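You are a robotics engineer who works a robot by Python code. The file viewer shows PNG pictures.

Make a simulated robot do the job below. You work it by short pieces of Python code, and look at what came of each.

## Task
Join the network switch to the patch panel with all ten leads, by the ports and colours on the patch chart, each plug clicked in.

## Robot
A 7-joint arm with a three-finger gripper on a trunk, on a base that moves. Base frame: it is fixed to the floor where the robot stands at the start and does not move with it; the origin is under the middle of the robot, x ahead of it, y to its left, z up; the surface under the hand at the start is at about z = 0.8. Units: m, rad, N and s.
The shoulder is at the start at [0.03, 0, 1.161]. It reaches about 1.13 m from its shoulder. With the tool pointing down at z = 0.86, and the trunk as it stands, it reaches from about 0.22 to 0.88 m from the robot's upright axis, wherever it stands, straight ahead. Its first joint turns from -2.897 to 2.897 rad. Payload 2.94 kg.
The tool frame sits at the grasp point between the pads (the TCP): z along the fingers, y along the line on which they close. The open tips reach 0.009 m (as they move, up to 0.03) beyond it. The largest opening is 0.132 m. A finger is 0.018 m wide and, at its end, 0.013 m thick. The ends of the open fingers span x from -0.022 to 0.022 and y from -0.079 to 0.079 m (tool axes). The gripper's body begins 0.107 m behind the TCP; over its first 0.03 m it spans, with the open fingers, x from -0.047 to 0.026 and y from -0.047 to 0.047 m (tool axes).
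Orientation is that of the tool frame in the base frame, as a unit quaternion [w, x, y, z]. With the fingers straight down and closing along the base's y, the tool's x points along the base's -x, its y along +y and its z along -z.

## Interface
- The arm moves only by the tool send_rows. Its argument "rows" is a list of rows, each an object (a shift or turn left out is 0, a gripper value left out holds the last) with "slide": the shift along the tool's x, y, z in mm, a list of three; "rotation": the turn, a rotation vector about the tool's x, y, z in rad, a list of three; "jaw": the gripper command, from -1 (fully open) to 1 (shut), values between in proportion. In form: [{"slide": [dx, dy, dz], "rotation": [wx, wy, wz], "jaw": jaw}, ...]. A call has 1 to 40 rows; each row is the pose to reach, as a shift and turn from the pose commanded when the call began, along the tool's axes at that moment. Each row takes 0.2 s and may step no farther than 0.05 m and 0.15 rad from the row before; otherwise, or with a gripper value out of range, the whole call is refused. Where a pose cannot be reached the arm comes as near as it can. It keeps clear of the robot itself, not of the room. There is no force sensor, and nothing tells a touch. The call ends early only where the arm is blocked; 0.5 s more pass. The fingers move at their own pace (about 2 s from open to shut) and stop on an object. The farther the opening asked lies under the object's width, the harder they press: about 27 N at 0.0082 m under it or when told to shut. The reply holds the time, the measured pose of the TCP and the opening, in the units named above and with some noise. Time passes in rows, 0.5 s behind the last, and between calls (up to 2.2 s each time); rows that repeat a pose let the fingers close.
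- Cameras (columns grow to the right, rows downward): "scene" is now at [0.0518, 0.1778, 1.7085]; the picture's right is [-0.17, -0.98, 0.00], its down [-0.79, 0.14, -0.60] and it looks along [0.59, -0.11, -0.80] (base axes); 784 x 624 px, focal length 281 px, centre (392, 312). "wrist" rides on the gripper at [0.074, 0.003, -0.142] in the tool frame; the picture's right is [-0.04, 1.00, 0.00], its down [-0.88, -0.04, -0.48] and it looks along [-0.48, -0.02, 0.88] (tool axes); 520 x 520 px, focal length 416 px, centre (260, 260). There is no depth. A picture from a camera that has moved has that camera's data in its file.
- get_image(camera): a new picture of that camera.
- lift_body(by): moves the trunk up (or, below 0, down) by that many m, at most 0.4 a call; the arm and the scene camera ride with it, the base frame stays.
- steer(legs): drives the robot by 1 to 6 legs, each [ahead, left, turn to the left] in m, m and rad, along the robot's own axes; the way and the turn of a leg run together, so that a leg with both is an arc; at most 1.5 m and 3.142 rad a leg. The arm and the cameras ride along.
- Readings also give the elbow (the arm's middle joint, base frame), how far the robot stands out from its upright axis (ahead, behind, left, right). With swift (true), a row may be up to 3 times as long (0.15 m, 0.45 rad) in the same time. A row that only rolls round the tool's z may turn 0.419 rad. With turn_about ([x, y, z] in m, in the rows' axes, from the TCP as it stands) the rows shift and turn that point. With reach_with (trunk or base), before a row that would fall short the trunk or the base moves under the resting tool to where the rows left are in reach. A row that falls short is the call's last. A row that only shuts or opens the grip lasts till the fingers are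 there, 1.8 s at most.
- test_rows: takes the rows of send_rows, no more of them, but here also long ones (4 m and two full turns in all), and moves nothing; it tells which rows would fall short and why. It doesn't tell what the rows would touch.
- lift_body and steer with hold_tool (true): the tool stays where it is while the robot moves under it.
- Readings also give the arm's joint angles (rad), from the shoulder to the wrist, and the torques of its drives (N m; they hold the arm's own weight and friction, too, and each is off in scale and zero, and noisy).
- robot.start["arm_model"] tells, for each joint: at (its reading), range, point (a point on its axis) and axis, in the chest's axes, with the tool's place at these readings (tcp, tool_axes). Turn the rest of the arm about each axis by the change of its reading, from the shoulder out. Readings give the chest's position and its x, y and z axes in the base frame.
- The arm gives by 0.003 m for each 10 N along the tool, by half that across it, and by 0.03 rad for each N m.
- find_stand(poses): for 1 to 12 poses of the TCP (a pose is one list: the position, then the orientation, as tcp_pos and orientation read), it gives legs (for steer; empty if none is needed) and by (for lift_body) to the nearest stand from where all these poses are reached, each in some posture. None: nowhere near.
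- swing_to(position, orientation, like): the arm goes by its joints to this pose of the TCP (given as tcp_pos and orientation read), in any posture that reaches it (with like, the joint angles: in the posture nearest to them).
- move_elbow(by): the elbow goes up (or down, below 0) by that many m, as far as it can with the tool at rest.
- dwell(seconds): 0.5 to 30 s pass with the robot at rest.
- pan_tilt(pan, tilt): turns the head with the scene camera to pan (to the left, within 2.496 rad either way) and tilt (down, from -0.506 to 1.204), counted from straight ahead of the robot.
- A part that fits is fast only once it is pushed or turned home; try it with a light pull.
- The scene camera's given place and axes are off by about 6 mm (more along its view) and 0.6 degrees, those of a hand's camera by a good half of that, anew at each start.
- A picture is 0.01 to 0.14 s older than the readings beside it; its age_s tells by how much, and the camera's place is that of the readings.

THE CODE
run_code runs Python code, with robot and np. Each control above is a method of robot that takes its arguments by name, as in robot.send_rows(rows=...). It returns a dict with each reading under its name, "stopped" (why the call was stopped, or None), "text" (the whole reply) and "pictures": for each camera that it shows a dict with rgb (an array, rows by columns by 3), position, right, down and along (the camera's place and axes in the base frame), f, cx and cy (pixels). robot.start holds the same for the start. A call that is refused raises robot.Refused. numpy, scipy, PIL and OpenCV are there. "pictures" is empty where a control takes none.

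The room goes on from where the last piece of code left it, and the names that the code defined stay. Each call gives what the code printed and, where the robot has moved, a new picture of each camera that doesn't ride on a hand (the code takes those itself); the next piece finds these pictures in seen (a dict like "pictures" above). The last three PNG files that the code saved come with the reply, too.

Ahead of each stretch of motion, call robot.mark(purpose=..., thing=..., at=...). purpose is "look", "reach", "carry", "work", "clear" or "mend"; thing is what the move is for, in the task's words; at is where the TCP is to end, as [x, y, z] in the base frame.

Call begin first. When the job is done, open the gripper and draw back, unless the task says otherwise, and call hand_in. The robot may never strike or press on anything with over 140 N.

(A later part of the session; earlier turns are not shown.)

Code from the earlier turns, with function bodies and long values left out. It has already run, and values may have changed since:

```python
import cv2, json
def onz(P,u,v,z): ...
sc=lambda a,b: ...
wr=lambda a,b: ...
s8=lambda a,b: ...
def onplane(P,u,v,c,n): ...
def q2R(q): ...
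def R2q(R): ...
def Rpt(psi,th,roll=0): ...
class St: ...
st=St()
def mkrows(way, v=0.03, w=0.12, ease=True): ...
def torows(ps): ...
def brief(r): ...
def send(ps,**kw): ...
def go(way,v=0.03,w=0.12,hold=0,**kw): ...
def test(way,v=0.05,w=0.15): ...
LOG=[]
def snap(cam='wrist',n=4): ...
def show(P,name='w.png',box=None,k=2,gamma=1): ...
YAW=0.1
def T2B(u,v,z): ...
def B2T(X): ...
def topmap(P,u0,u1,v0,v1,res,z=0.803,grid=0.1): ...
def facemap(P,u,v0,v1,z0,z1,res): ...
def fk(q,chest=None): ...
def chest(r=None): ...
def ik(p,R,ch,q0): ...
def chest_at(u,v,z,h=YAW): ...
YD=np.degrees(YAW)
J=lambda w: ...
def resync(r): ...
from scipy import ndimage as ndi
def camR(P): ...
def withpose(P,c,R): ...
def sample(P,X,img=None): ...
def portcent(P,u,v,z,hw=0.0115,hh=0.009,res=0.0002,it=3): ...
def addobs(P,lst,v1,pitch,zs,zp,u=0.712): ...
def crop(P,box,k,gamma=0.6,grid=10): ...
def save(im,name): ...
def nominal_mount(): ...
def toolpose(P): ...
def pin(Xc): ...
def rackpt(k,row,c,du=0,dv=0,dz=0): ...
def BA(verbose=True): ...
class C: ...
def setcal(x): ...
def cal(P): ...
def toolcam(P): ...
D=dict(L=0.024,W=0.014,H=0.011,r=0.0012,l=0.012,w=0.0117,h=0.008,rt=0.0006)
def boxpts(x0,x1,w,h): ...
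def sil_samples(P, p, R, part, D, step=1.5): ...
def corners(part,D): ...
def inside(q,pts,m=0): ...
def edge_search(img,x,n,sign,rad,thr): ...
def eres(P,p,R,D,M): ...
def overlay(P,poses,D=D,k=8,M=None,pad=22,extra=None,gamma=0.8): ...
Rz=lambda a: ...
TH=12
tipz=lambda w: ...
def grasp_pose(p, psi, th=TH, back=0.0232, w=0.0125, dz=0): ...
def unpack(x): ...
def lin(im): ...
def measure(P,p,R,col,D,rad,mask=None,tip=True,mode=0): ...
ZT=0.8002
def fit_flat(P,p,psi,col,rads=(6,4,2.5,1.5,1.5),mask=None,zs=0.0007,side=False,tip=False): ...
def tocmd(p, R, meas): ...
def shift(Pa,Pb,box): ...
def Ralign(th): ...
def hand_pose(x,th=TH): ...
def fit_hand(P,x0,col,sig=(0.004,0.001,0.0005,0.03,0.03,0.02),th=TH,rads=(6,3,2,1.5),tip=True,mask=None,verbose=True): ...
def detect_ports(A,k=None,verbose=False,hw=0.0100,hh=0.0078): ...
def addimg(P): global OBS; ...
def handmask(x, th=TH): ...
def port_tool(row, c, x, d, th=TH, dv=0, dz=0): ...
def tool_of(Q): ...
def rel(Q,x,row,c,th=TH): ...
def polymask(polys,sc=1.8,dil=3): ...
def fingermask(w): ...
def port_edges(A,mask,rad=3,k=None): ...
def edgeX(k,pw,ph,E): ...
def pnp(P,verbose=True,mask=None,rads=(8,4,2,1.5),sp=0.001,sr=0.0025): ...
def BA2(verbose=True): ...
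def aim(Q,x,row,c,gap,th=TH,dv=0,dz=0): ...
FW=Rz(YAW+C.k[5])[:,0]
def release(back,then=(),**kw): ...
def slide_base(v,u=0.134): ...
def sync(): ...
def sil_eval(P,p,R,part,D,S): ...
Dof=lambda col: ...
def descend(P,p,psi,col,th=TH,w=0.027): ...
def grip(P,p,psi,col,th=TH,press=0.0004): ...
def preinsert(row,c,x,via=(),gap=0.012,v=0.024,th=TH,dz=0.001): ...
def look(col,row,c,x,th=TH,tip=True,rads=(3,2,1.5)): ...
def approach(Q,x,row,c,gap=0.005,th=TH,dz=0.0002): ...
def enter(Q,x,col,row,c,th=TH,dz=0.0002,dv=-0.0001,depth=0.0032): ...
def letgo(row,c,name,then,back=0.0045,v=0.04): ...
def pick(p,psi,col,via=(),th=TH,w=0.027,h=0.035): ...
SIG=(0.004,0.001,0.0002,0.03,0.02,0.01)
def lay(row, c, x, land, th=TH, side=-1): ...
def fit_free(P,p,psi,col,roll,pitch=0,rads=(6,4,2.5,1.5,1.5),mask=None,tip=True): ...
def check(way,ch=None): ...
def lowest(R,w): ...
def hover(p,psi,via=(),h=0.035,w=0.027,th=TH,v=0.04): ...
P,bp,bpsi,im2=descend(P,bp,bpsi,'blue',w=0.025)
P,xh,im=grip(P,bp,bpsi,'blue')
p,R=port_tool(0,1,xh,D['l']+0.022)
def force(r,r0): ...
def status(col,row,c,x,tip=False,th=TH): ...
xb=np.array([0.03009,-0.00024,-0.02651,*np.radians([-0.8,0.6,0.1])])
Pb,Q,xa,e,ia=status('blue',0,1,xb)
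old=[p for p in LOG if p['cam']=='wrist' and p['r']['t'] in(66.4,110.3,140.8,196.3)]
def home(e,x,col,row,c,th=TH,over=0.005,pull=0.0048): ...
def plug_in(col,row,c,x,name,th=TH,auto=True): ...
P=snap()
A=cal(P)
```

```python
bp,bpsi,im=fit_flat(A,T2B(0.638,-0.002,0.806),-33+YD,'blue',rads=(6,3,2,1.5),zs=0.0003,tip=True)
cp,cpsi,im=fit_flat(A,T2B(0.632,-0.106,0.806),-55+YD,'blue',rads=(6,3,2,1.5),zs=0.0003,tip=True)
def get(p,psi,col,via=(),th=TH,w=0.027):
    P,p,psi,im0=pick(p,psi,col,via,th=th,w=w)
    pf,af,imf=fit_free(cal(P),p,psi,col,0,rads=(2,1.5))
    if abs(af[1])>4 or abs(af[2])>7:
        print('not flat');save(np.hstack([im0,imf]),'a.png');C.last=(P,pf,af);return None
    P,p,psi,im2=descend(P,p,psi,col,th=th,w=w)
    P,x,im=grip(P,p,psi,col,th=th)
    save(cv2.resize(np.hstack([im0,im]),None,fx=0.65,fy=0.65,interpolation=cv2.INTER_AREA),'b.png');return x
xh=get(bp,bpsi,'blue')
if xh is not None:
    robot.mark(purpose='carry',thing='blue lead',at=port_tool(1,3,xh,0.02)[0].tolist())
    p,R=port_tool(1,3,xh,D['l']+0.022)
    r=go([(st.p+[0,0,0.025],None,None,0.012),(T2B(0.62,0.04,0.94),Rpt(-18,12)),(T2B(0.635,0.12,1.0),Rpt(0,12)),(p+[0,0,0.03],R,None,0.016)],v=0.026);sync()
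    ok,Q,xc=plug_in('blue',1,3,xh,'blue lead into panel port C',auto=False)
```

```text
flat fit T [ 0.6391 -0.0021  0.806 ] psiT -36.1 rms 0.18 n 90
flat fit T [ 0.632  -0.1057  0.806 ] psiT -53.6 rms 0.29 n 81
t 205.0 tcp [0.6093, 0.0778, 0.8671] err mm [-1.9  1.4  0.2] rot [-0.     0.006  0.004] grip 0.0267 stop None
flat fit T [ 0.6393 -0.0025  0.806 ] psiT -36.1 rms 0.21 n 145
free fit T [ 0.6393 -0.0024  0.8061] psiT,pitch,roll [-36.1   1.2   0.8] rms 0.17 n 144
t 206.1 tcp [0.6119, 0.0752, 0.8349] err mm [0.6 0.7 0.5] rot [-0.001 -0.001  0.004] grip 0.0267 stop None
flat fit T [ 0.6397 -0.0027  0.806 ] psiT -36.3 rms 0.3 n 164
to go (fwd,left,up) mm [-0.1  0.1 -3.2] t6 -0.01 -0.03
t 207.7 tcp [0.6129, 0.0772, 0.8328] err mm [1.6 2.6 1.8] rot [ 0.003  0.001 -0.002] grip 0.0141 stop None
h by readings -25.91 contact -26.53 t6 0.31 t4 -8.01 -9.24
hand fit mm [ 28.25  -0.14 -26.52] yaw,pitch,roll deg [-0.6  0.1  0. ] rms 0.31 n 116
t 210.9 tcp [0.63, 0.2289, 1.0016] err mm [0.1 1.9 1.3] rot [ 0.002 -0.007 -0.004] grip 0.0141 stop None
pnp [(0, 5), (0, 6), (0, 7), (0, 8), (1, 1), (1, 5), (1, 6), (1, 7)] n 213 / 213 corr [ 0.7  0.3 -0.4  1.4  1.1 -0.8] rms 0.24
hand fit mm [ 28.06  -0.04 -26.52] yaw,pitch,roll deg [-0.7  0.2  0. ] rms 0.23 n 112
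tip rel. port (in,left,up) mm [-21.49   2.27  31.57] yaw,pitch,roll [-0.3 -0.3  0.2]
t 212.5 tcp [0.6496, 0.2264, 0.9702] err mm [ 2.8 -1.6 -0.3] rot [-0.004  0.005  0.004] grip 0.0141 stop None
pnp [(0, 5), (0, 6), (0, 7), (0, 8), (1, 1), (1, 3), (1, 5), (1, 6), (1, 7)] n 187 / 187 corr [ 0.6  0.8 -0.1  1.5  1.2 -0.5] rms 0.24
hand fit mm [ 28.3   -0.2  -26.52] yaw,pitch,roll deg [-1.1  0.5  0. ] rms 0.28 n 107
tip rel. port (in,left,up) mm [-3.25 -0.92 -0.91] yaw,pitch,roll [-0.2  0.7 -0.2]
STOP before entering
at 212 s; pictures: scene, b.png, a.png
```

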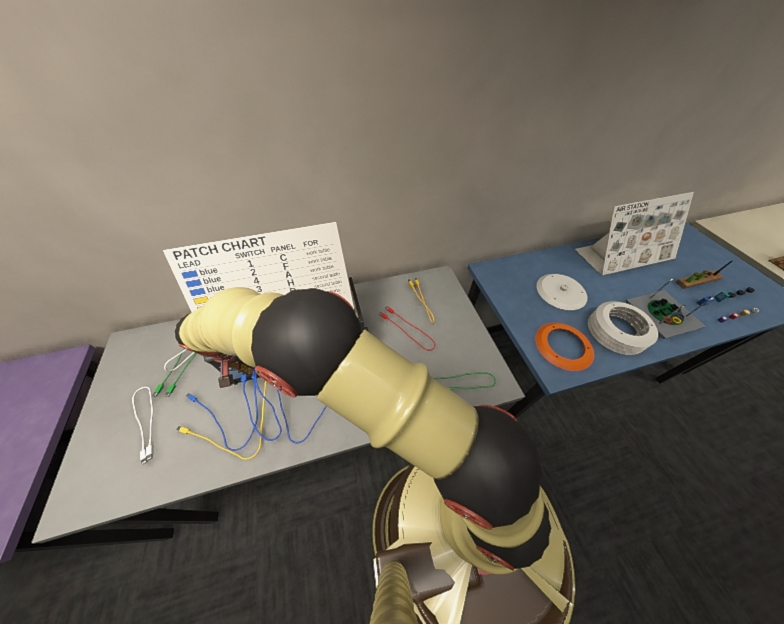

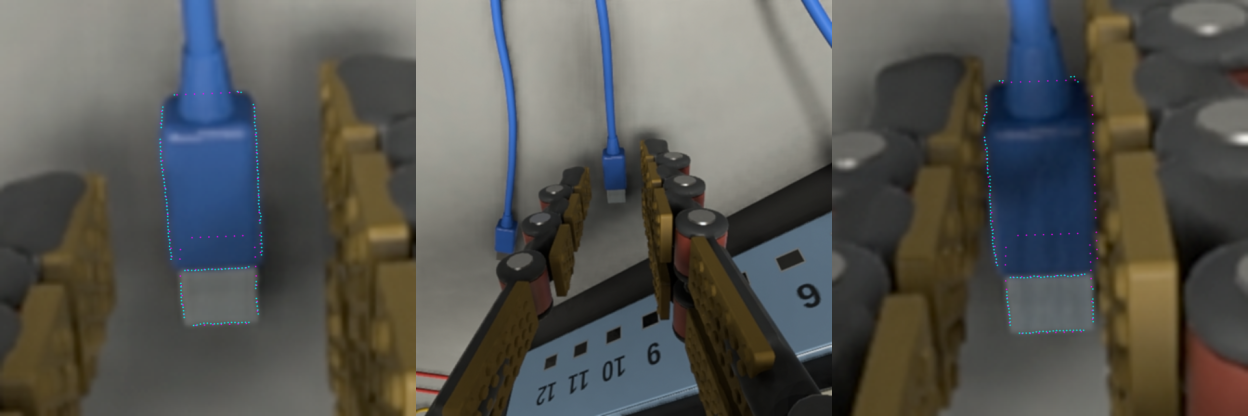

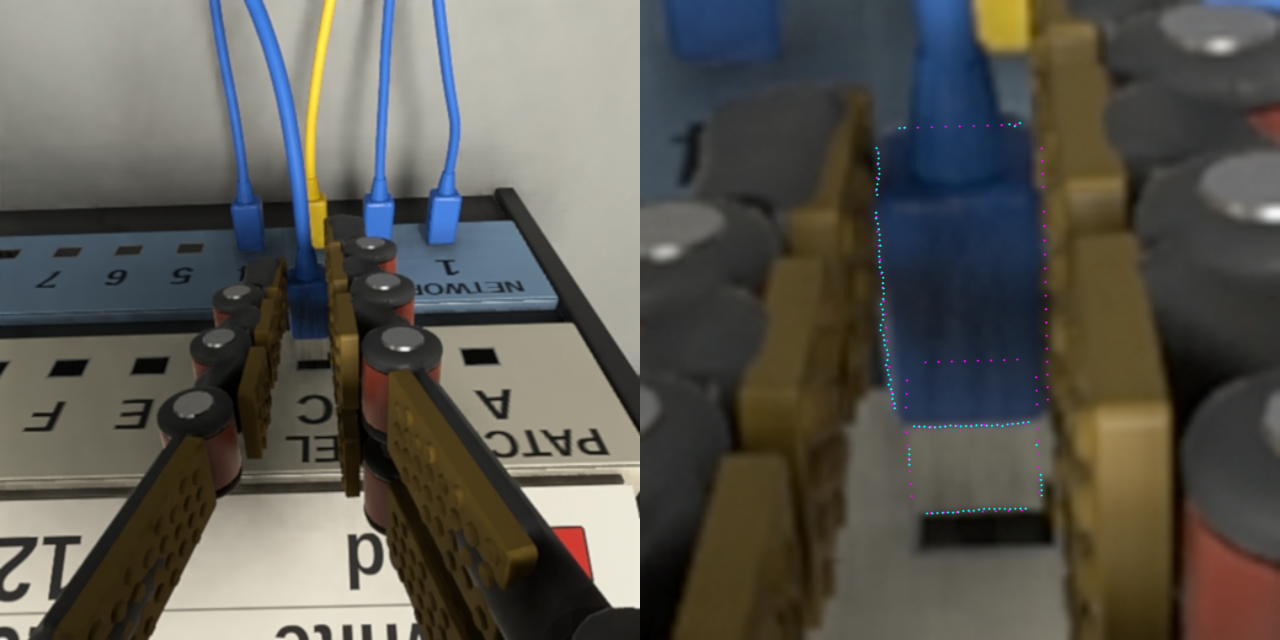

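```python
def finish(Q,xb,col,row,c,th=TH,dz=0.0):
    P,Q,xc,e,ic=enter(Q,xb,col,row,c,th,dz=dz,depth=0.0036);ok=False;ims=[ic]
    if P['e_fix'][0]>0.0012 and e[0]>0.0014:
        ok,im=home(e,xb,col,row,c,th);ims.append(im[:,-640:])
    save(cv2.resize(np.hstack(ims),None,fx=0.65,fy=0.65,interpolation=cv2.INTER_AREA),'a.png');return ok,Q,xc
ok,Q,xc=finish(Q,C.xb,'blue',1,3)
```

```text
t 213.4 tcp [0.6535, 0.2283, 0.971] err mm [-0.  -1.2 -0.4] rot [-0.004  0.007  0.006] grip 0.0141 stop None
tip rel. port (in,left,up) mm [ 1.49 -0.29  0.21] yaw,pitch,roll [-0.2  0.6 -0.2]
   in+up 1.7 unslipped [ 1.37 -0.17  0.33] s 28.41 force N [ 1.4 -0.7  1.3]
t 214.7 tcp [0.6644, 0.2305, 0.9709] err mm [-3.1 -0.3 -0.5] rot [-0.005  0.018  0.006] grip 0.0141 stop None
tip rel. port (in,left,up) mm [11.68  0.    0.22] yaw,pitch,roll [-0.4  1.2 -0.2]
   in+up 11.9 unslipped [11.47  0.16  0.46] s 28.51 force N [13.3  0.5 -0.5]
t 215.5 tcp [0.6639, 0.2303, 0.9705] err mm [ 6.2  0.4 -0.9] rot [0.002 0.004 0.004] grip 0.0141 stop None
tip rel. port (in,left,up) mm [11.73 -0.03  0.32] yaw,pitch,roll [-0.4  0.3 -0.1]
   in+up 12.05 unslipped [11.41  0.17  0.36] s 28.61 force N [-8.1 -1.4  4.7]
HELD
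at 216 s; pictures: scene, a.png
```

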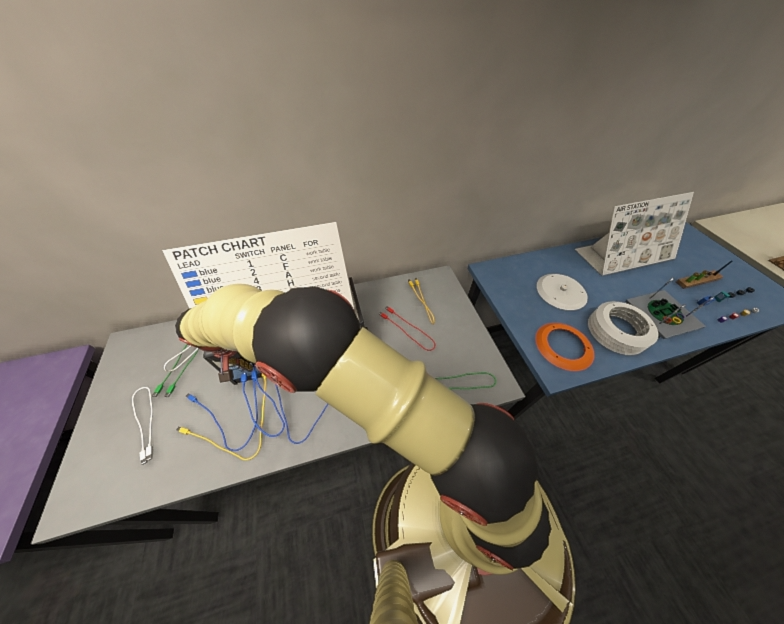

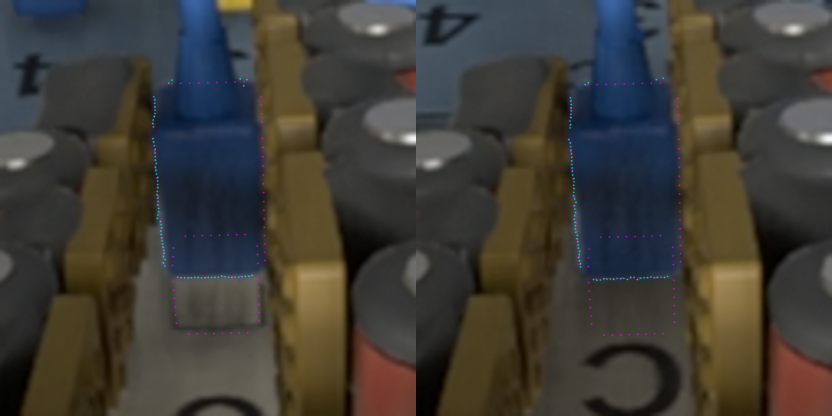

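```python
def grasp_pose(p,psi,th=TH,back=0.0236,w=0.0125,dz=0):
    R=Rpt(psi,th);f=np.array([np.cos(np.radians(psi)),np.sin(np.radians(psi)),0])
    T=np.array(p)-f*back;T[2]=ZT+0.022*np.sin(np.radians(th))+dz
    return T-R[:,2]*tipz(w),R
r=letgo(1,3,'blue lead in panel port C',[(T2B(0.65,0.15,1.025),None,J(0.027)),(T2B(0.62,0.04,1.01),Rpt(-20,12))],back=0.0032)
xh=get(cp,cpsi,'blue')
def to_panel(c,x,col,via):
    robot.mark(purpose='carry',thing=col+' lead',at=port_tool(1,c,x,0.02)[0].tolist())
    p,R=port_tool(1,c,x,D['l']+0.02)
    r=go([(st.p+[0,0,0.025],None,None,0.012)]+list(via)+[(p+T2B(-0.004,0,0.05),R),(p+[0,0,0.035],R,None,0.014)],v=0.028,w=0.13);sync()
if xh is not None:
    to_panel(1,xh,'blue',[(T2B(0.61,-0.04,0.96),Rpt(-28,12)),(T2B(0.625,0.08,1.04),Rpt(-8,12)),(T2B(0.64,0.19,1.04),Rpt(4,12))])
    ok,Q,xc=plug_in('blue',1,1,xh,'blue lead into panel port A')
```

```text
t 217.0 tcp [0.6621, 0.2287, 0.9705] err mm [ 1.2 -1.5 -0.9] rot [-0.001  0.004 -0.004] grip 0.0197 stop None
t 218.9 tcp [0.615, 0.099, 1.0082] err mm [ 2.1 -2.7 -1.8] rot [ 0.003  0.001 -0.002] grip 0.0267 stop None
t 220.6 tcp [0.6186, -0.0183, 0.8698] err mm [-1.1  2.   2.9] rot [-0.005 -0.001  0.009] grip 0.0267 stop None
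flat fit T [ 0.6325 -0.1062  0.806 ] psiT -53.4 rms 0.25 n 119
free fit T [ 0.6323 -0.1059  0.8068] psiT,pitch,roll [-53.4  -1.6   0.8] rms 0.22 n 119
t 221.7 tcp [0.6211, -0.0219, 0.8343] err mm [ 0.6 -0.9  0.3] rot [-0.     0.008 -0.005] grip 0.0267 stop None
flat fit T [ 0.6316 -0.1059  0.806 ] psiT -53.9 rms 0.26 n 139
to go (fwd,left,up) mm [-1.3  0.2 -2.5] t6 -0.03 0.02
t 223.3 tcp [0.6208, -0.0214, 0.8327] err mm [ 1.1 -1.6  1.4] rot [ 0.007  0.002 -0.009] grip 0.014 stop None
h by readings -26.32 contact -26.53 t6 0.34 t4 -6.22 -7.54
hand fit mm [ 28.47  -0.17 -26.51] yaw,pitch,roll deg [-0.7 -0.1  0. ] rms 0.32 n 96
t 227.4 tcp [0.6288, 0.2894, 1.0051] err mm [ 3.2 -1.4 -0.3] rot [ 0.002  0.003 -0.007] grip 0.014 stop None
pnp [(0, 5), (0, 6), (1, 4), (1, 5)] n 106 / 106 corr [ 0.2  0.3 -0.8  1.6  1.1 -0.6] rms 0.22
hand fit mm [ 28.08  -0.14 -26.52] yaw,pitch,roll deg [-0.9  0.1  0. ] rms 0.24 n 114
tip rel. port (in,left,up) mm [-16.66  -1.38  33.96] yaw,pitch,roll [-0.7  0.5  0.3]
t 228.8 tcp [0.6397, 0.2921, 0.97] err mm [-0.4  0.7 -1.1] rot [-0.003  0.001  0.   ] grip 0.014 stop None
pnp [(0, 5), (0, 6), (1, 1), (1, 4), (1, 5)] n 82 / 82 corr [ 0.3  0.1  0.7  1.2  0.7 -0. ] rms 0.21
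hand fit mm [ 28.35  -0.3  -26.52] yaw,pitch,roll deg [-1.3  0.7  0. ] rms 0.33 n 102
tip rel. port (in,left,up) mm [-5.99  0.38  0.12] yaw,pitch,roll [-0.2  0.6 -0.2]
t 230.1 tcp [0.6475, 0.292, 0.9716] err mm [-2.2  0.2  0.6] rot [-0.001  0.003  0.   ] grip 0.014 stop None
tip rel. port (in,left,up) mm [2.04 0.03 0.5 ] yaw,pitch,roll [-0.1  0.4 -0.2]
   in+up 2.53 unslipped [2.01 0.03 0.57] s 28.38 force N [ 3.1 -0.1  0.1]
t 231.3 tcp [0.6576, 0.2942, 0.9723] err mm [-5.5  1.1  1.3] rot [-0.006  0.011  0.   ] grip 0.014 stop None
tip rel. port (in,left,up) mm [11.71  0.09  0.46] yaw,pitch,roll [-0.3  0.8 -0.4]
   in+up 12.17 unslipped [11.5   0.11  0.6 ] s 28.56 force N [14.1  0.7 -3.2]
t 232.3 tcp [0.6577, 0.2937, 0.9709] err mm [ 4.4  1.5 -0.1] rot [ 0.003 -0.005  0.001] grip 0.014 stop None
tip rel. port (in,left,up) mm [11.66  0.04  0.45] yaw,pitch,roll [-0.  -0.1 -0. ]
   in+up 12.1 unslipped [11.48 -0.    0.4 ] s 28.53 force N [-7.7 -1.9  0.9]
HELD
at 232 s; pictures: scene, b.png, a.png
```

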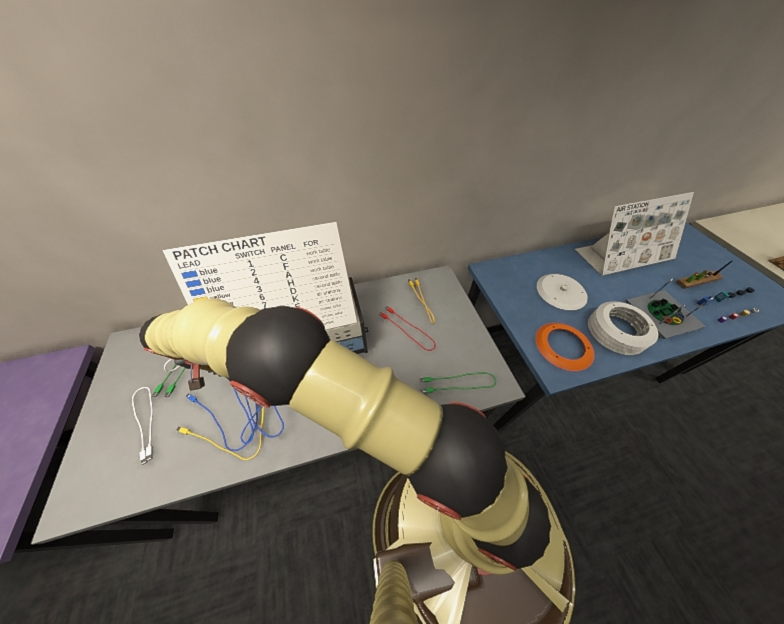

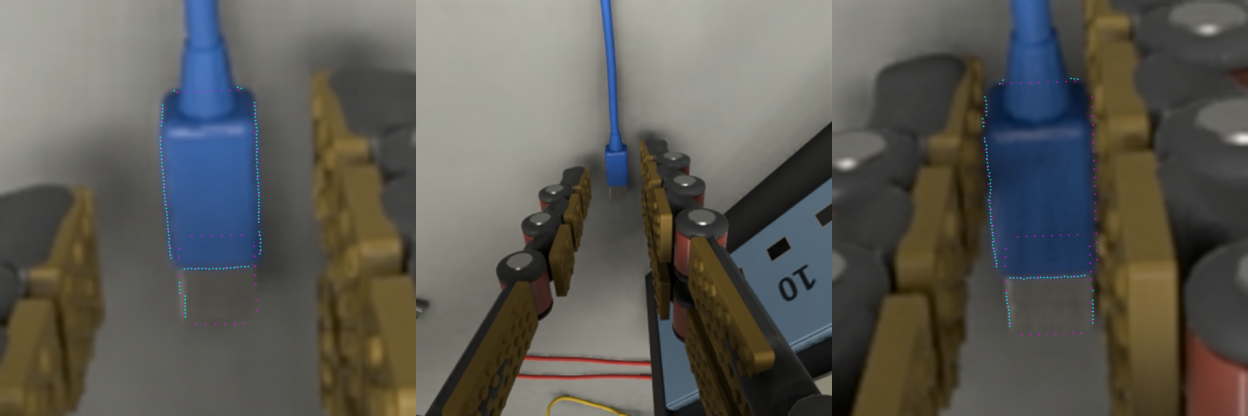

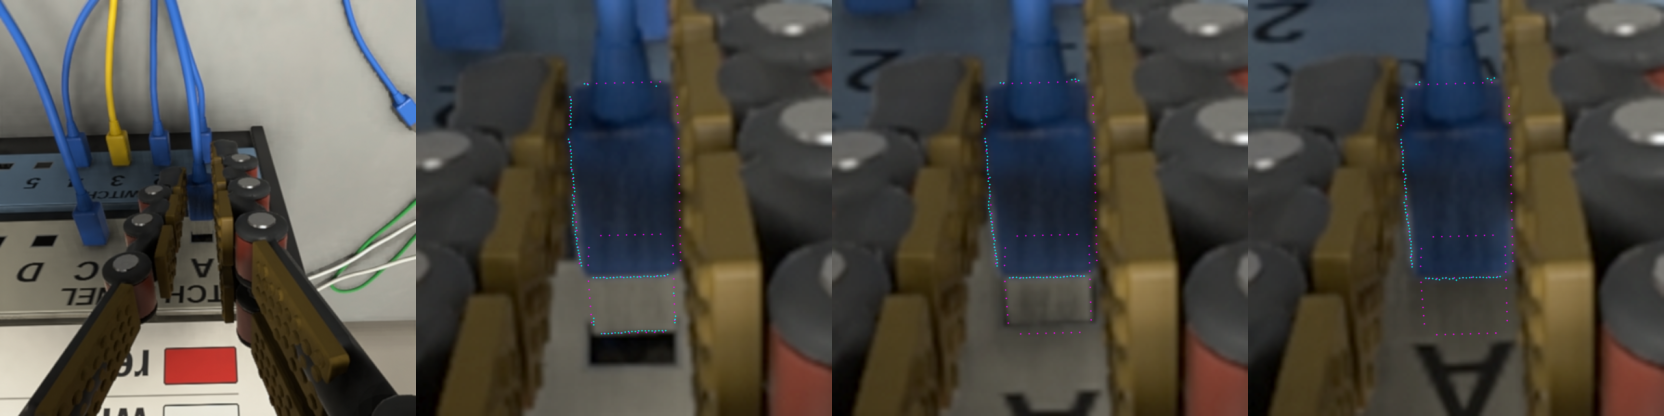

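```python
S=snap('scene',4)
ya=onz(S,409.5,282.5,0.808);yb=onz(S,416,281.5,0.808);yl=onz(S,433,322,0.815);print(B2T(ya),B2T(yb),B2T(yl))
r=letgo(1,1,'blue lead in panel port A',[(T2B(0.645,0.21,1.035),None,J(0.027)),(T2B(0.61,0.08,1.06),None)],back=0.0032)
robot.mark(purpose='reach',thing='yellow lead',at=ya.tolist())
r=go([(T2B(0.62,-0.2,1.06),Rpt(8,12)),(T2B(0.75,-0.38,1.0),Rpt(12,12)),(T2B(0.955,-0.44,0.905),Rpt(14,12))],v=0.042);sync()
P=snap();A=cal(P);show(P,'a.png',k=1.8)
S=snap('scene',4);show(S,'b.png',(160,330,380,480),4)
```

```text
[ 0.99436931 -0.43536129  0.808     ] [ 0.99241344 -0.46474414  0.808     ] [ 0.76466794 -0.45681708  0.815     ]
t 233.8 tcp [0.6568, 0.2925, 0.9712] err mm [0.3 0.  0.2] rot [ 0.001 -0.005  0.001] grip 0.0196 stop None
t 235.7 tcp [0.5991, 0.1401, 1.063] err mm [ 0.1 -0.4  3. ] rot [ 0.007 -0.005  0.003] grip 0.0271 stop None
t 240.4 tcp [0.9948, -0.3439, 0.9023] err mm [ 0.6 -1.4 -2.7] rot [-0.006  0.007 -0.005] grip 0.0271 stop None
at 240 s; pictures: scene, a.png, b.png
```

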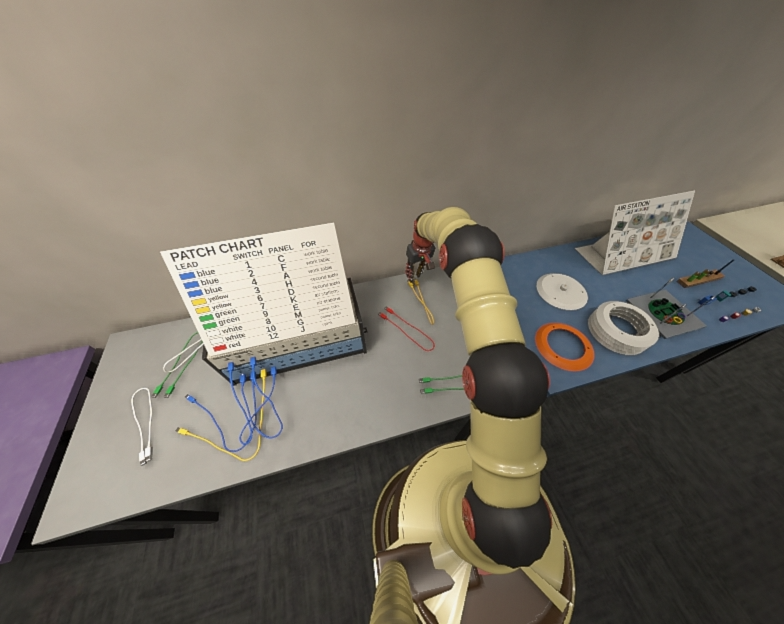

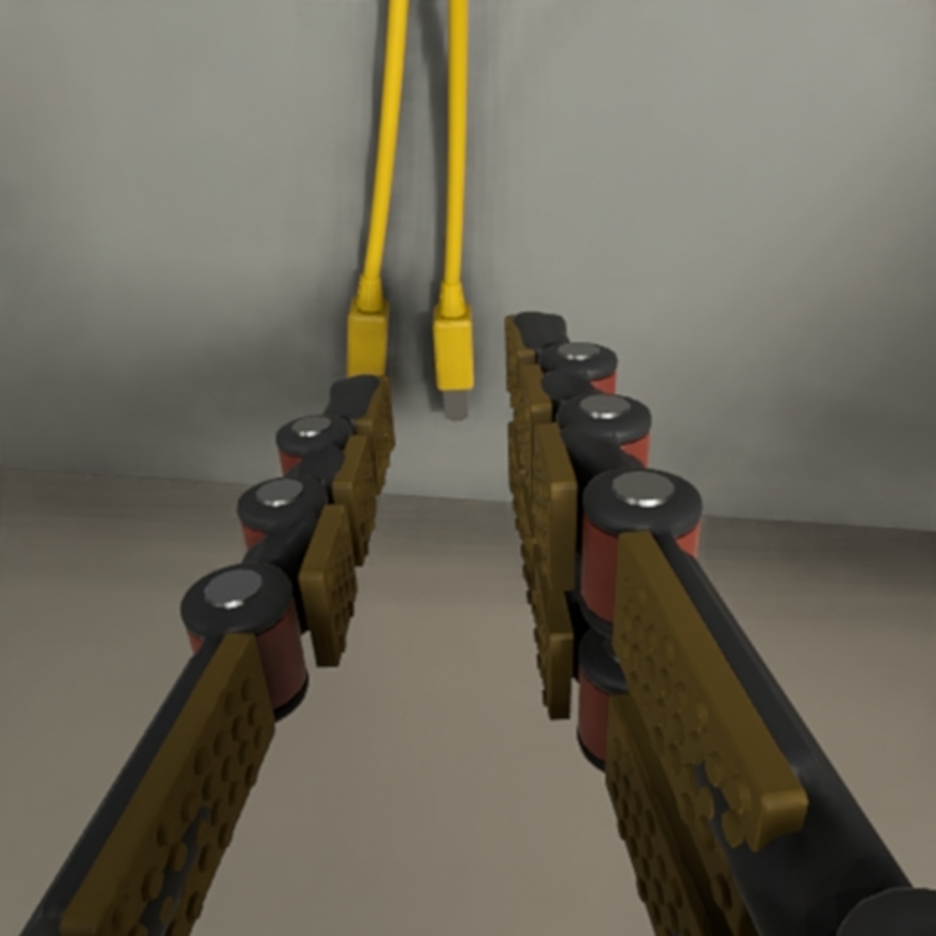

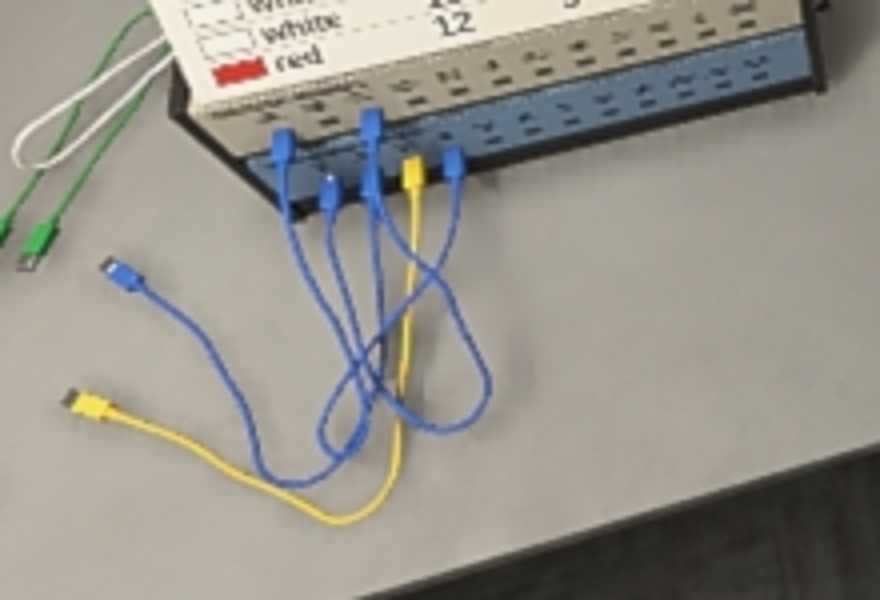

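```python
m=ndi.binary_erosion(fingermask(0.027),iterations=6);ims=[]
X=onz(A,455/1.8,388/1.8,0.814)
for ro in(0,90): p1,a1,im=fit_free(A,X,10+YD,'yellow',ro,rads=(5,3,2,1.5,1.5));ims.append(im)
X=onz(A,366/1.8,387/1.8,0.814)
for ro in(0,90): p2,a2,im=fit_free(A,X,7+YD,'yellow',ro,rads=(5,3,2,1.5,1.5),mask=m,tip=False);ims.append(im)
print(Rz(np.radians(a1[0])).T@(p2-p1)*1000)
save(cv2.resize(np.hstack(ims),None,fx=0.6,fy=0.6),'a.png');show(S,'b.png',(395,265,450,335),12)
```

```text
free fit T [ 0.9965 -0.4367  0.8096] psiT,pitch,roll [ 9.3 -6.3 -9.7] rms 0.38 n 87
free fit T [ 0.9954 -0.437   0.81  ] psiT,pitch,roll [ 8.1 -5.2 94.8] rms 0.29 n 120
free fit T [ 0.993  -0.4681  0.8123] psiT,pitch,roll [-0.8 -8.4 60.4] rms 0.17 n 39
free fit T [ 0.9968 -0.4668  0.8075] psiT,pitch,roll [-1.1  2.5 92.7] rms 0.08 n 74
[ -2.85781862 -29.66240681  -2.44902445]
at 240 s; pictures: a.png, b.png
```

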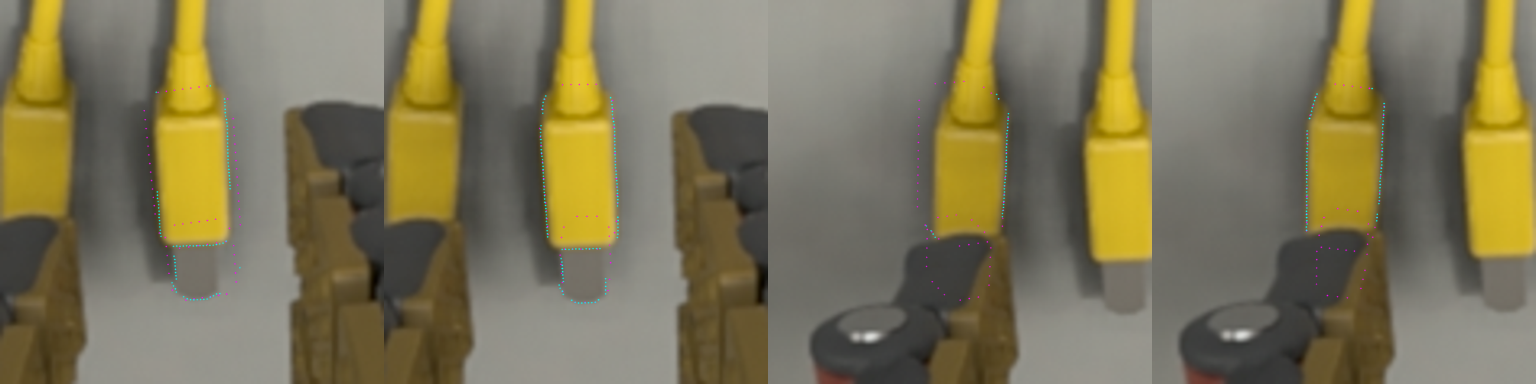

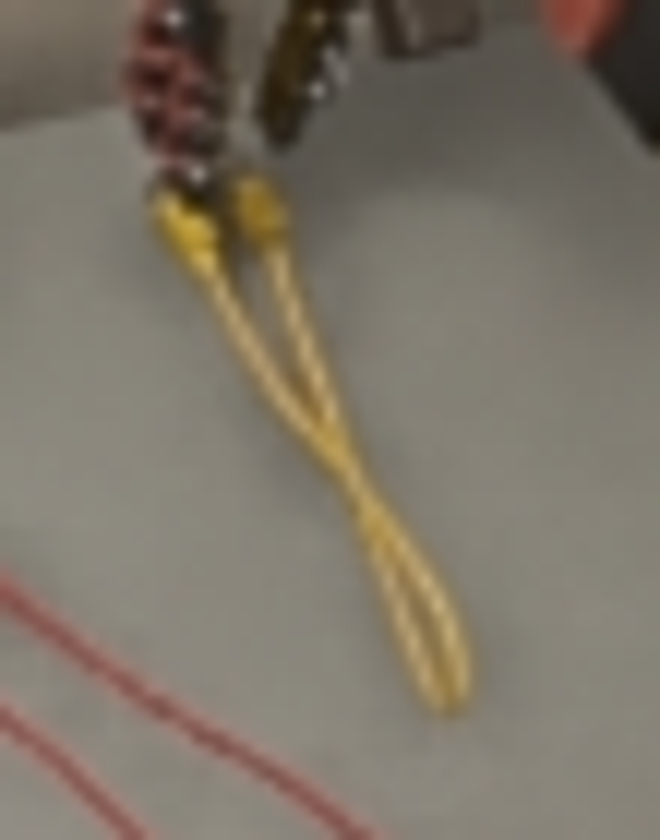

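```python
g,Rg=grasp_pose(p1,a1[0],back=0.017,w=0.0116,dz=0.0015);Lf=Rg[:,1]
gc,Rc_=tocmd(g+Lf*0.0025,Rg,toolpose(P))
r=go([(gc+[0,0,0.035],Rc_,J(0.02),0.018),(gc+[0,0,0.018],Rc_,J(0.02),0.009)])
P=snap();A=cal(P);p1,a1,im=fit_free(A,p1,a1[0],'yellow',90,rads=(5,3,2,1.5,1.5))
g,Rg=grasp_pose(p1,a1[0],back=0.017,w=0.0116,dz=0.0015);gc,Rc_=tocmd(g+Lf*0.0025,Rg,toolpose(P));print((gc-st.p)*1000)
r=go([(gc+[0,0,0.013],Rc_,J(0.02),0.005),(gc+[0,0,0.0015],Rc_,J(0.02),0.005)])
P=snap();print(force(P['r'],LOG[-2]['r']))
r=send([(gc+[0,0,0.0005]-Lf*0.001,Rc_,J(0.015)),(gc-Lf*0.002,Rc_,1.0),(gc-Lf*0.002,Rc_,1.0),(gc-Lf*0.002,Rc_,1.0)])
P2=snap();save(np.hstack([crop(p,(170,150,320,300),4,0.8,0) for p in(P,P2)]),'a.png')
```

```text
t 242.7 tcp [1.0087, -0.3381, 0.8525] err mm [-2.7 -0.1  1. ] rot [0.002 0.    0.005] grip 0.0199 stop None
free fit T [ 0.9949 -0.4368  0.81  ] psiT,pitch,roll [ 7.5 -5.5 93.8] rms 0.32 n 153
[  1.72535361  -0.2981876  -19.52345949]
t 243.9 tcp [1.0099, -0.3399, 0.8346] err mm [-3.2 -1.6  1.1] rot [-0.002 -0.001  0.006] grip 0.0199 stop None
[ 0.22161005  0.09602066 -0.86594216]
t 244.8 tcp [1.0101, -0.3414, 0.8336] err mm [-3.5 -1.2  1.6] rot [-0.004 -0.001  0.005] grip 0.012 stop None
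at 245 s; pictures: scene, a.png
```

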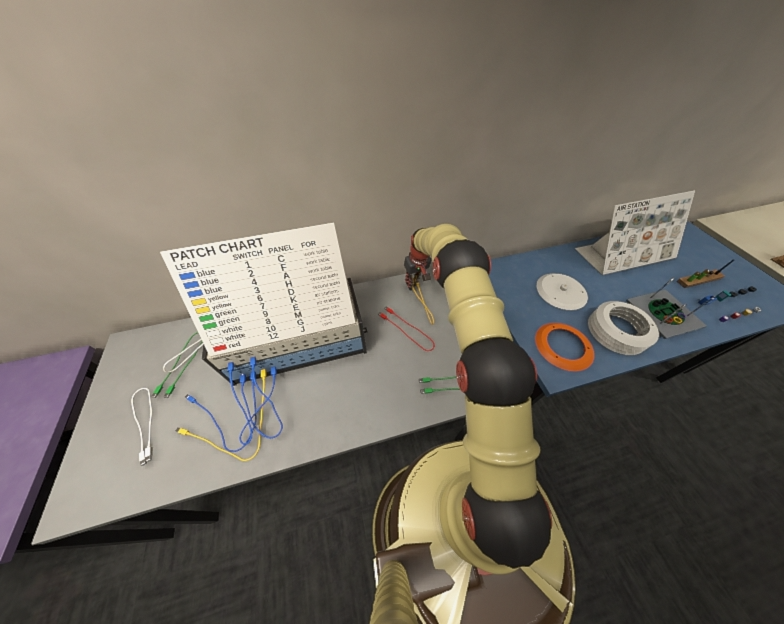

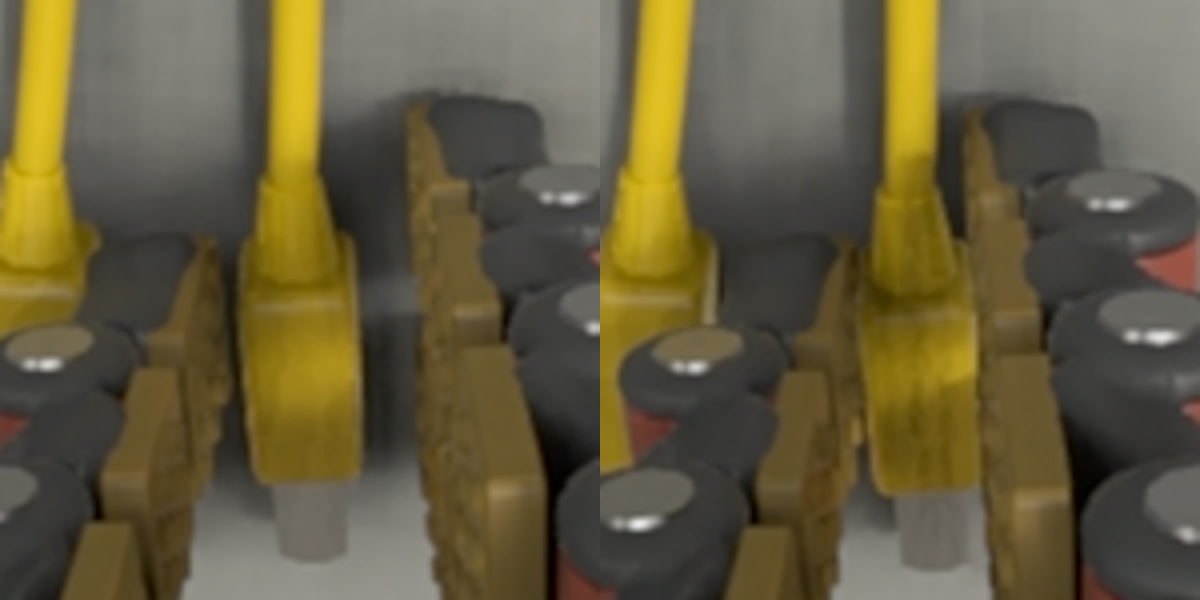

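```python
robot.mark(purpose='carry',thing='yellow lead',at=T2B(0.615,-0.03,0.84).tolist())
Rr=Rpt(YD,12,-55)
way=[(st.p+[0,0,0.025],None,None,0.012),(T2B(0.955,-0.44,1.05),Rpt(10,12)),(T2B(0.94,-0.45,1.22),Rpt(YD,12)),(T2B(0.90,-0.45,1.29),Rpt(YD,12),None,0.018),(T2B(0.76,-0.40,1.30),Rpt(YD,12,-10),None,0.02),(T2B(0.69,-0.24,1.285),Rpt(YD,12,-42),None,0.02),(T2B(0.68,-0.13,1.265),Rr,None,0.013)]
test(way)
r=go(way,v=0.03);sync()
S=snap('scene',1);show(S,'a.png',(250,250,480,440),4)
r=go([(T2B(0.68,-0.13,1.20),Rr,None,0.015),(T2B(0.655,-0.09,1.08),Rr),(T2B(0.625,-0.04,0.93),Rr)],v=0.024);sync()
P=snap(n=2);show(P,'c.png',k=1.6)
```

```text
every row is in reach
t 253.3 tcp [0.6939, -0.1104, 1.2733] err mm [-5.3  0.8 -0.9] rot [ 0.001 -0.004  0.003] grip 0.012 stop None
t 254.8 tcp [0.6842, -0.0615, 1.2661] err mm [-5.4 -0.   1.1] rot [-0.005 -0.003  0.005] grip 0.012 stop None
t 259.2 tcp [0.6257, 0.0248, 0.9298] err mm [-0.2  2.2 -0.2] rot [0.004 0.    0.002] grip 0.012 stop None
at 259 s; pictures: scene, a.png, c.png
```

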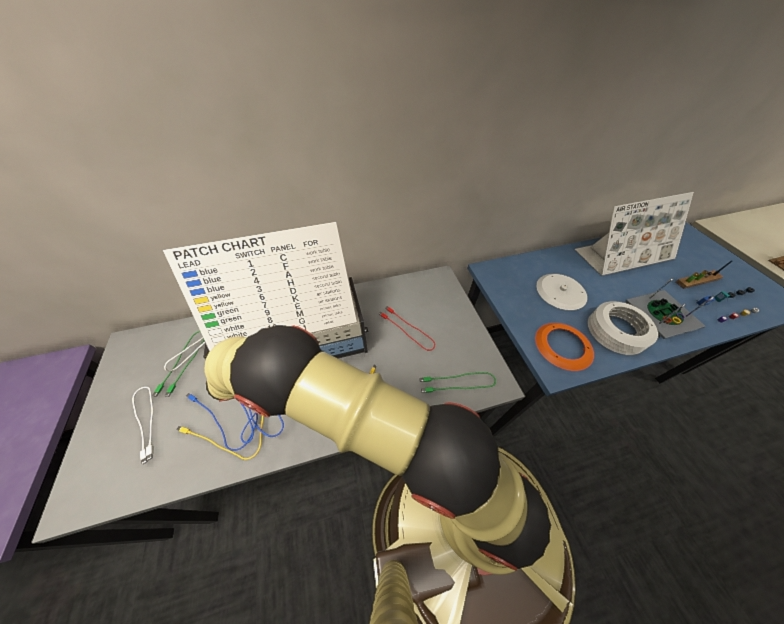

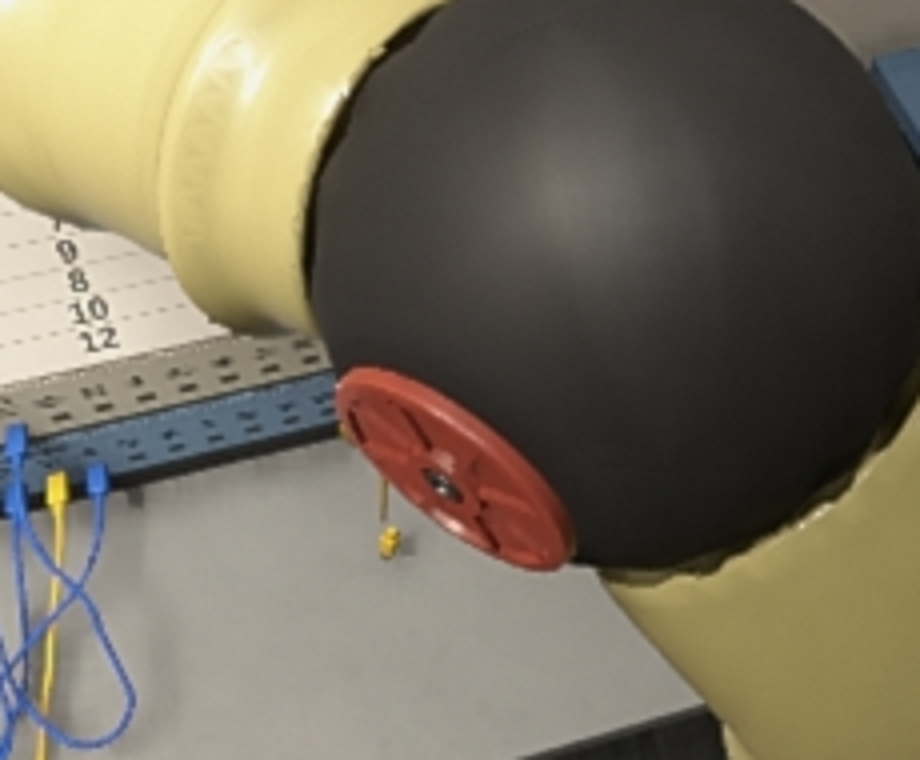

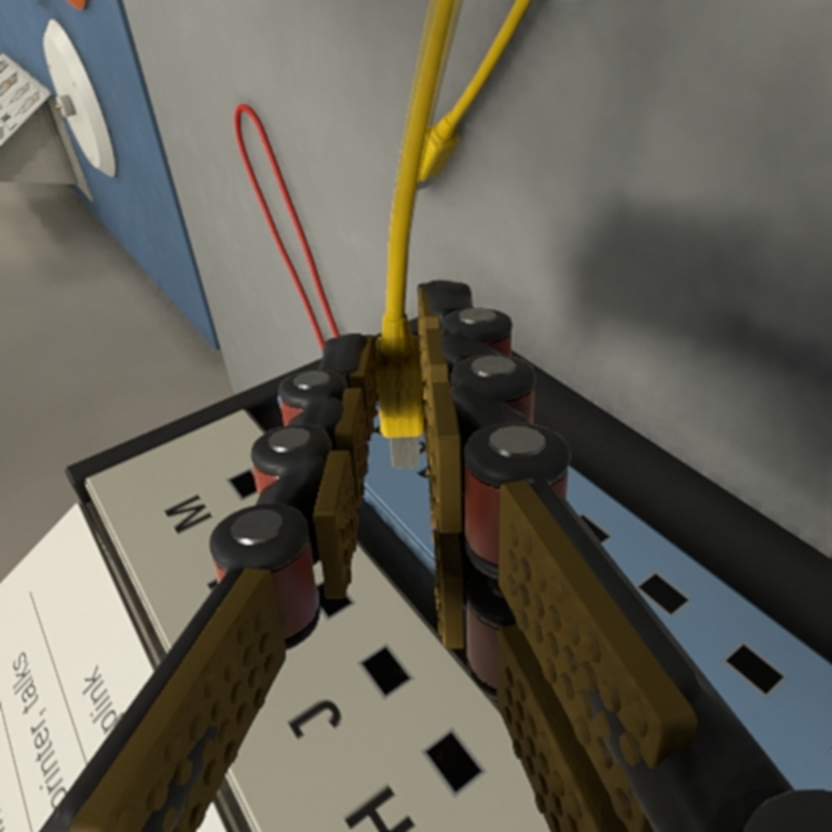

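```python
pt=T2B(0.615,-0.02,ZT-lowest(Rr,0.024)+0.002)
r=go([(pt+[0,0,0.03],Rr),(pt,Rr,None,0.012)],v=0.022)
r=send([(pt,Rr,J(0.024))]*4)
robot.mark(purpose='reach',thing='yellow lead',at=T2B(0.62,-0.04,0.83).tolist())
r=go([(pt-Rr[:,2]*0.02+[0,0,0.004],Rr,J(0.027),0.008),(T2B(0.605,-0.015,0.89),Rpt(-3,12,-22)),(T2B(0.60,-0.035,0.895),Rpt(-18,12))],v=0.02,w=0.14);sync()
P=snap();A=cal(P);show(P,'a.png',k=1.6);save(topmap(A,0.50,0.72,-0.26,0.12,0.0004,z=0.806,grid=0.05),'b.png')
```

```text
t 261.5 tcp [0.6136, 0.0406, 0.8406] err mm [-0.3 -0.9 -0.9] rot [ 0.003  0.004 -0.   ] grip 0.012 stop None
t 262.9 tcp [0.6149, 0.0401, 0.8403] err mm [ 1.  -1.4 -1.2] rot [ 0.003  0.005 -0.003] grip 0.0241 stop None
t 265.6 tcp [0.6003, 0.0214, 0.8948] err mm [-0.2 -3.7 -0.2] rot [-0.001  0.001 -0.005] grip 0.027 stop None
at 266 s; pictures: scene, a.png, b.png
```

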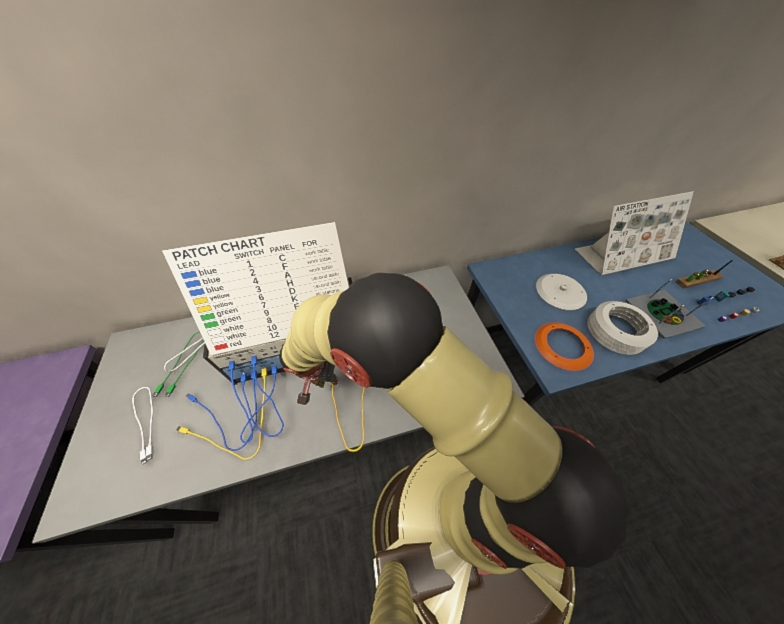

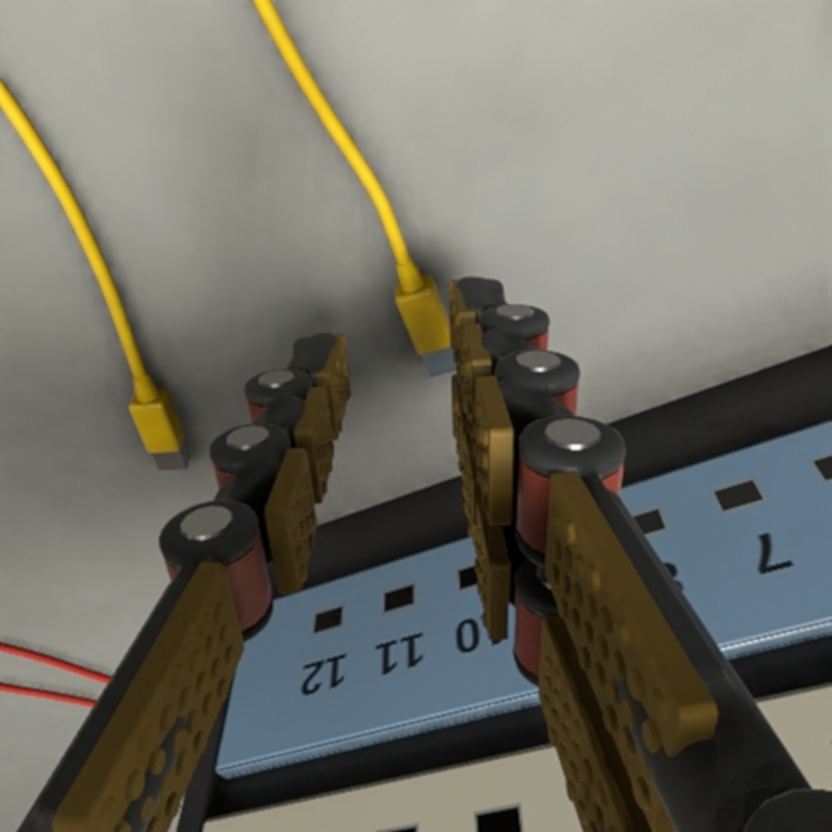

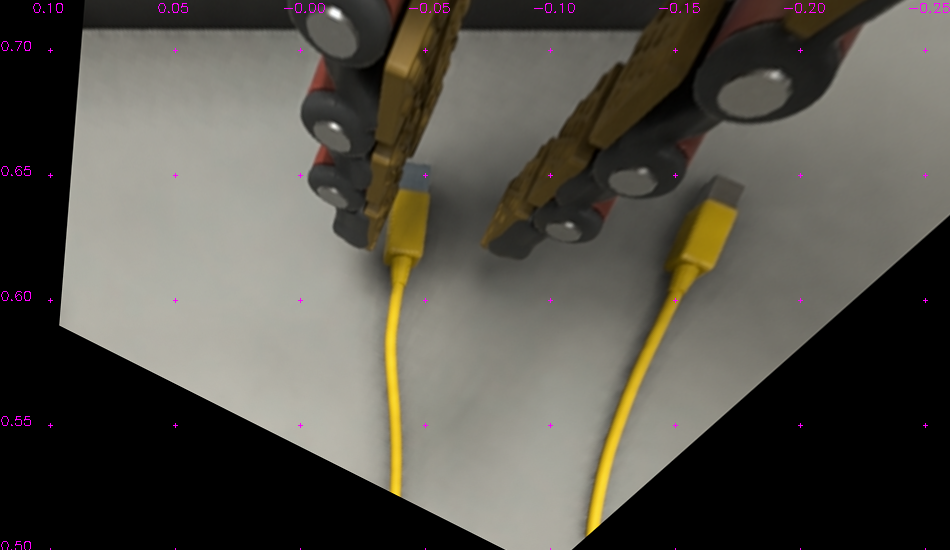

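```python
yp,ypsi,im=fit_flat(A,T2B(0.640,-0.044,0.806),-5+YD,'yellow',rads=(6,3,2,1.5),zs=0.0003,tip=True)
xh=get(yp,ypsi,'yellow')
def to_switch(c,x,col,via):
    robot.mark(purpose='carry',thing=col+' lead',at=port_tool(0,c,x,0.02)[0].tolist())
    p,R=port_tool(0,c,x,D['l']+0.022)
    r=go([(st.p+[0,0,0.025],None,None,0.012)]+list(via)+[(p+[0,0,0.04],R,None,0.018)],v=0.026,w=0.13);sync()
if xh is not None:
    to_switch(6,xh,'yellow',[(T2B(0.63,0.01,0.92),Rpt(YD-1,12))])
    ok,Q,xc=plug_in('yellow',0,6,xh,'yellow lead into switch port 6')
```

```text
flat fit T [ 0.641  -0.0449  0.8059] psiT -10.4 rms 0.55 n 118
t 266.4 tcp [0.6131, 0.0245, 0.8652] err mm [ 0.1  2.7 -1.7] rot [0.002 0.003 0.003] grip 0.027 stop None
flat fit T [ 0.641  -0.0435  0.8058] psiT -8.0 rms 0.49 n 142
free fit T [ 0.641  -0.0432  0.8058] psiT,pitch,roll [-7.5  0.7  0. ] rms 0.32 n 145
t 267.5 tcp [0.6136, 0.0215, 0.8366] err mm [0.3 0.2 2.4] rot [-0.003 -0.     0.   ] grip 0.027 stop None
flat fit T [ 0.6423 -0.0435  0.8058] psiT -8.4 rms 0.51 n 155
to go (fwd,left,up) mm [ 0.8  0.3 -3.7] t6 -0.21 -0.37
t 269.1 tcp [0.6138, 0.0204, 0.8322] err mm [-0.3 -1.1  1.9] rot [-0.005  0.003 -0.001] grip 0.0138 stop None
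h by readings -26.17 contact -26.53 t6 -0.07 t4 -7.6 -7.59
hand fit mm [ 29.68   0.06 -26.54] yaw,pitch,roll deg [-1.2  0.1 -0. ] rms 0.33 n 114
t 271.5 tcp [0.6375, 0.1306, 0.9256] err mm [-0.2 -0.1  0.3] rot [-0.002 -0.005 -0.005] grip 0.0138 stop None
pnp [(0, 8), (0, 9), (0, 10), (1, 4), (1, 6), (1, 7), (1, 8), (1, 9)] n 164 / 168 corr [1.7 0.8 0.3 1.3 0.8 0.2] rms 0.26
hand fit mm [ 29.74   0.17 -26.56] yaw,pitch,roll deg [-1.2  0.7 -0.1] rms 0.26 n 99
tip rel. port (in,left,up) mm [-20.69   0.64  40.74] yaw,pitch,roll [-0.2  0.3 -0.1]
t 272.8 tcp [0.6536, 0.1321, 0.8863] err mm [0.5 0.9 1.3] rot [-0.003  0.005 -0.003] grip 0.0138 stop None
pnp [(0, 6), (0, 8), (0, 9), (0, 10), (1, 6), (1, 7), (1, 8)] n 128 / 128 corr [-0.5  0.3 -0.2  1.9 -0.3  0.7] rms 0.35
hand fit mm [ 29.85  -0.1  -26.56] yaw,pitch,roll deg [-1.9  0.7 -0.1] rms 0.33 n 98
tip rel. port (in,left,up) mm [-6.16  0.54  0.66] yaw,pitch,roll [-0.8  0.3 -0.1]
t 274.0 tcp [0.6616, 0.1328, 0.8852] err mm [-1.3  1.3  0.6] rot [-0.001  0.009  0.003] grip 0.0138 stop None
tip rel. port (in,left,up) mm [ 2.21 -0.21  0.56] yaw,pitch,roll [-0.5  0.7 -0.2]
   in+up 2.77 unslipped [ 2.14 -0.17  0.73] s 29.92 force N [ 3.8 -2.2  0.7]
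t 275.2 tcp [0.6708, 0.1329, 0.886] err mm [-5.3  0.1  1.4] rot [-0.002  0.015  0.001] grip 0.0138 stop None
tip rel. port (in,left,up) mm [11.04 -0.11  0.61] yaw,pitch,roll [-0.4  1.1 -0.3]
   in+up 11.66 unslipped [11.04 -0.15  0.84] s 29.86 force N [14.8 -4.  -0.8]
t 276.0 tcp [0.6704, 0.1328, 0.8856] err mm [4.1 1.  1. ] rot [ 0.003  0.001 -0.   ] grip 0.0138 stop None
tip rel. port (in,left,up) mm [11.15 -0.25  0.75] yaw,pitch,roll [-0.9  0.3 -0.1]
   in+up 11.9 unslipped [11.09 -0.13  0.81] s 29.91 force N [-6.2 -2.1  0.8]
HELD
at 276 s; pictures: scene, b.png, a.png
```

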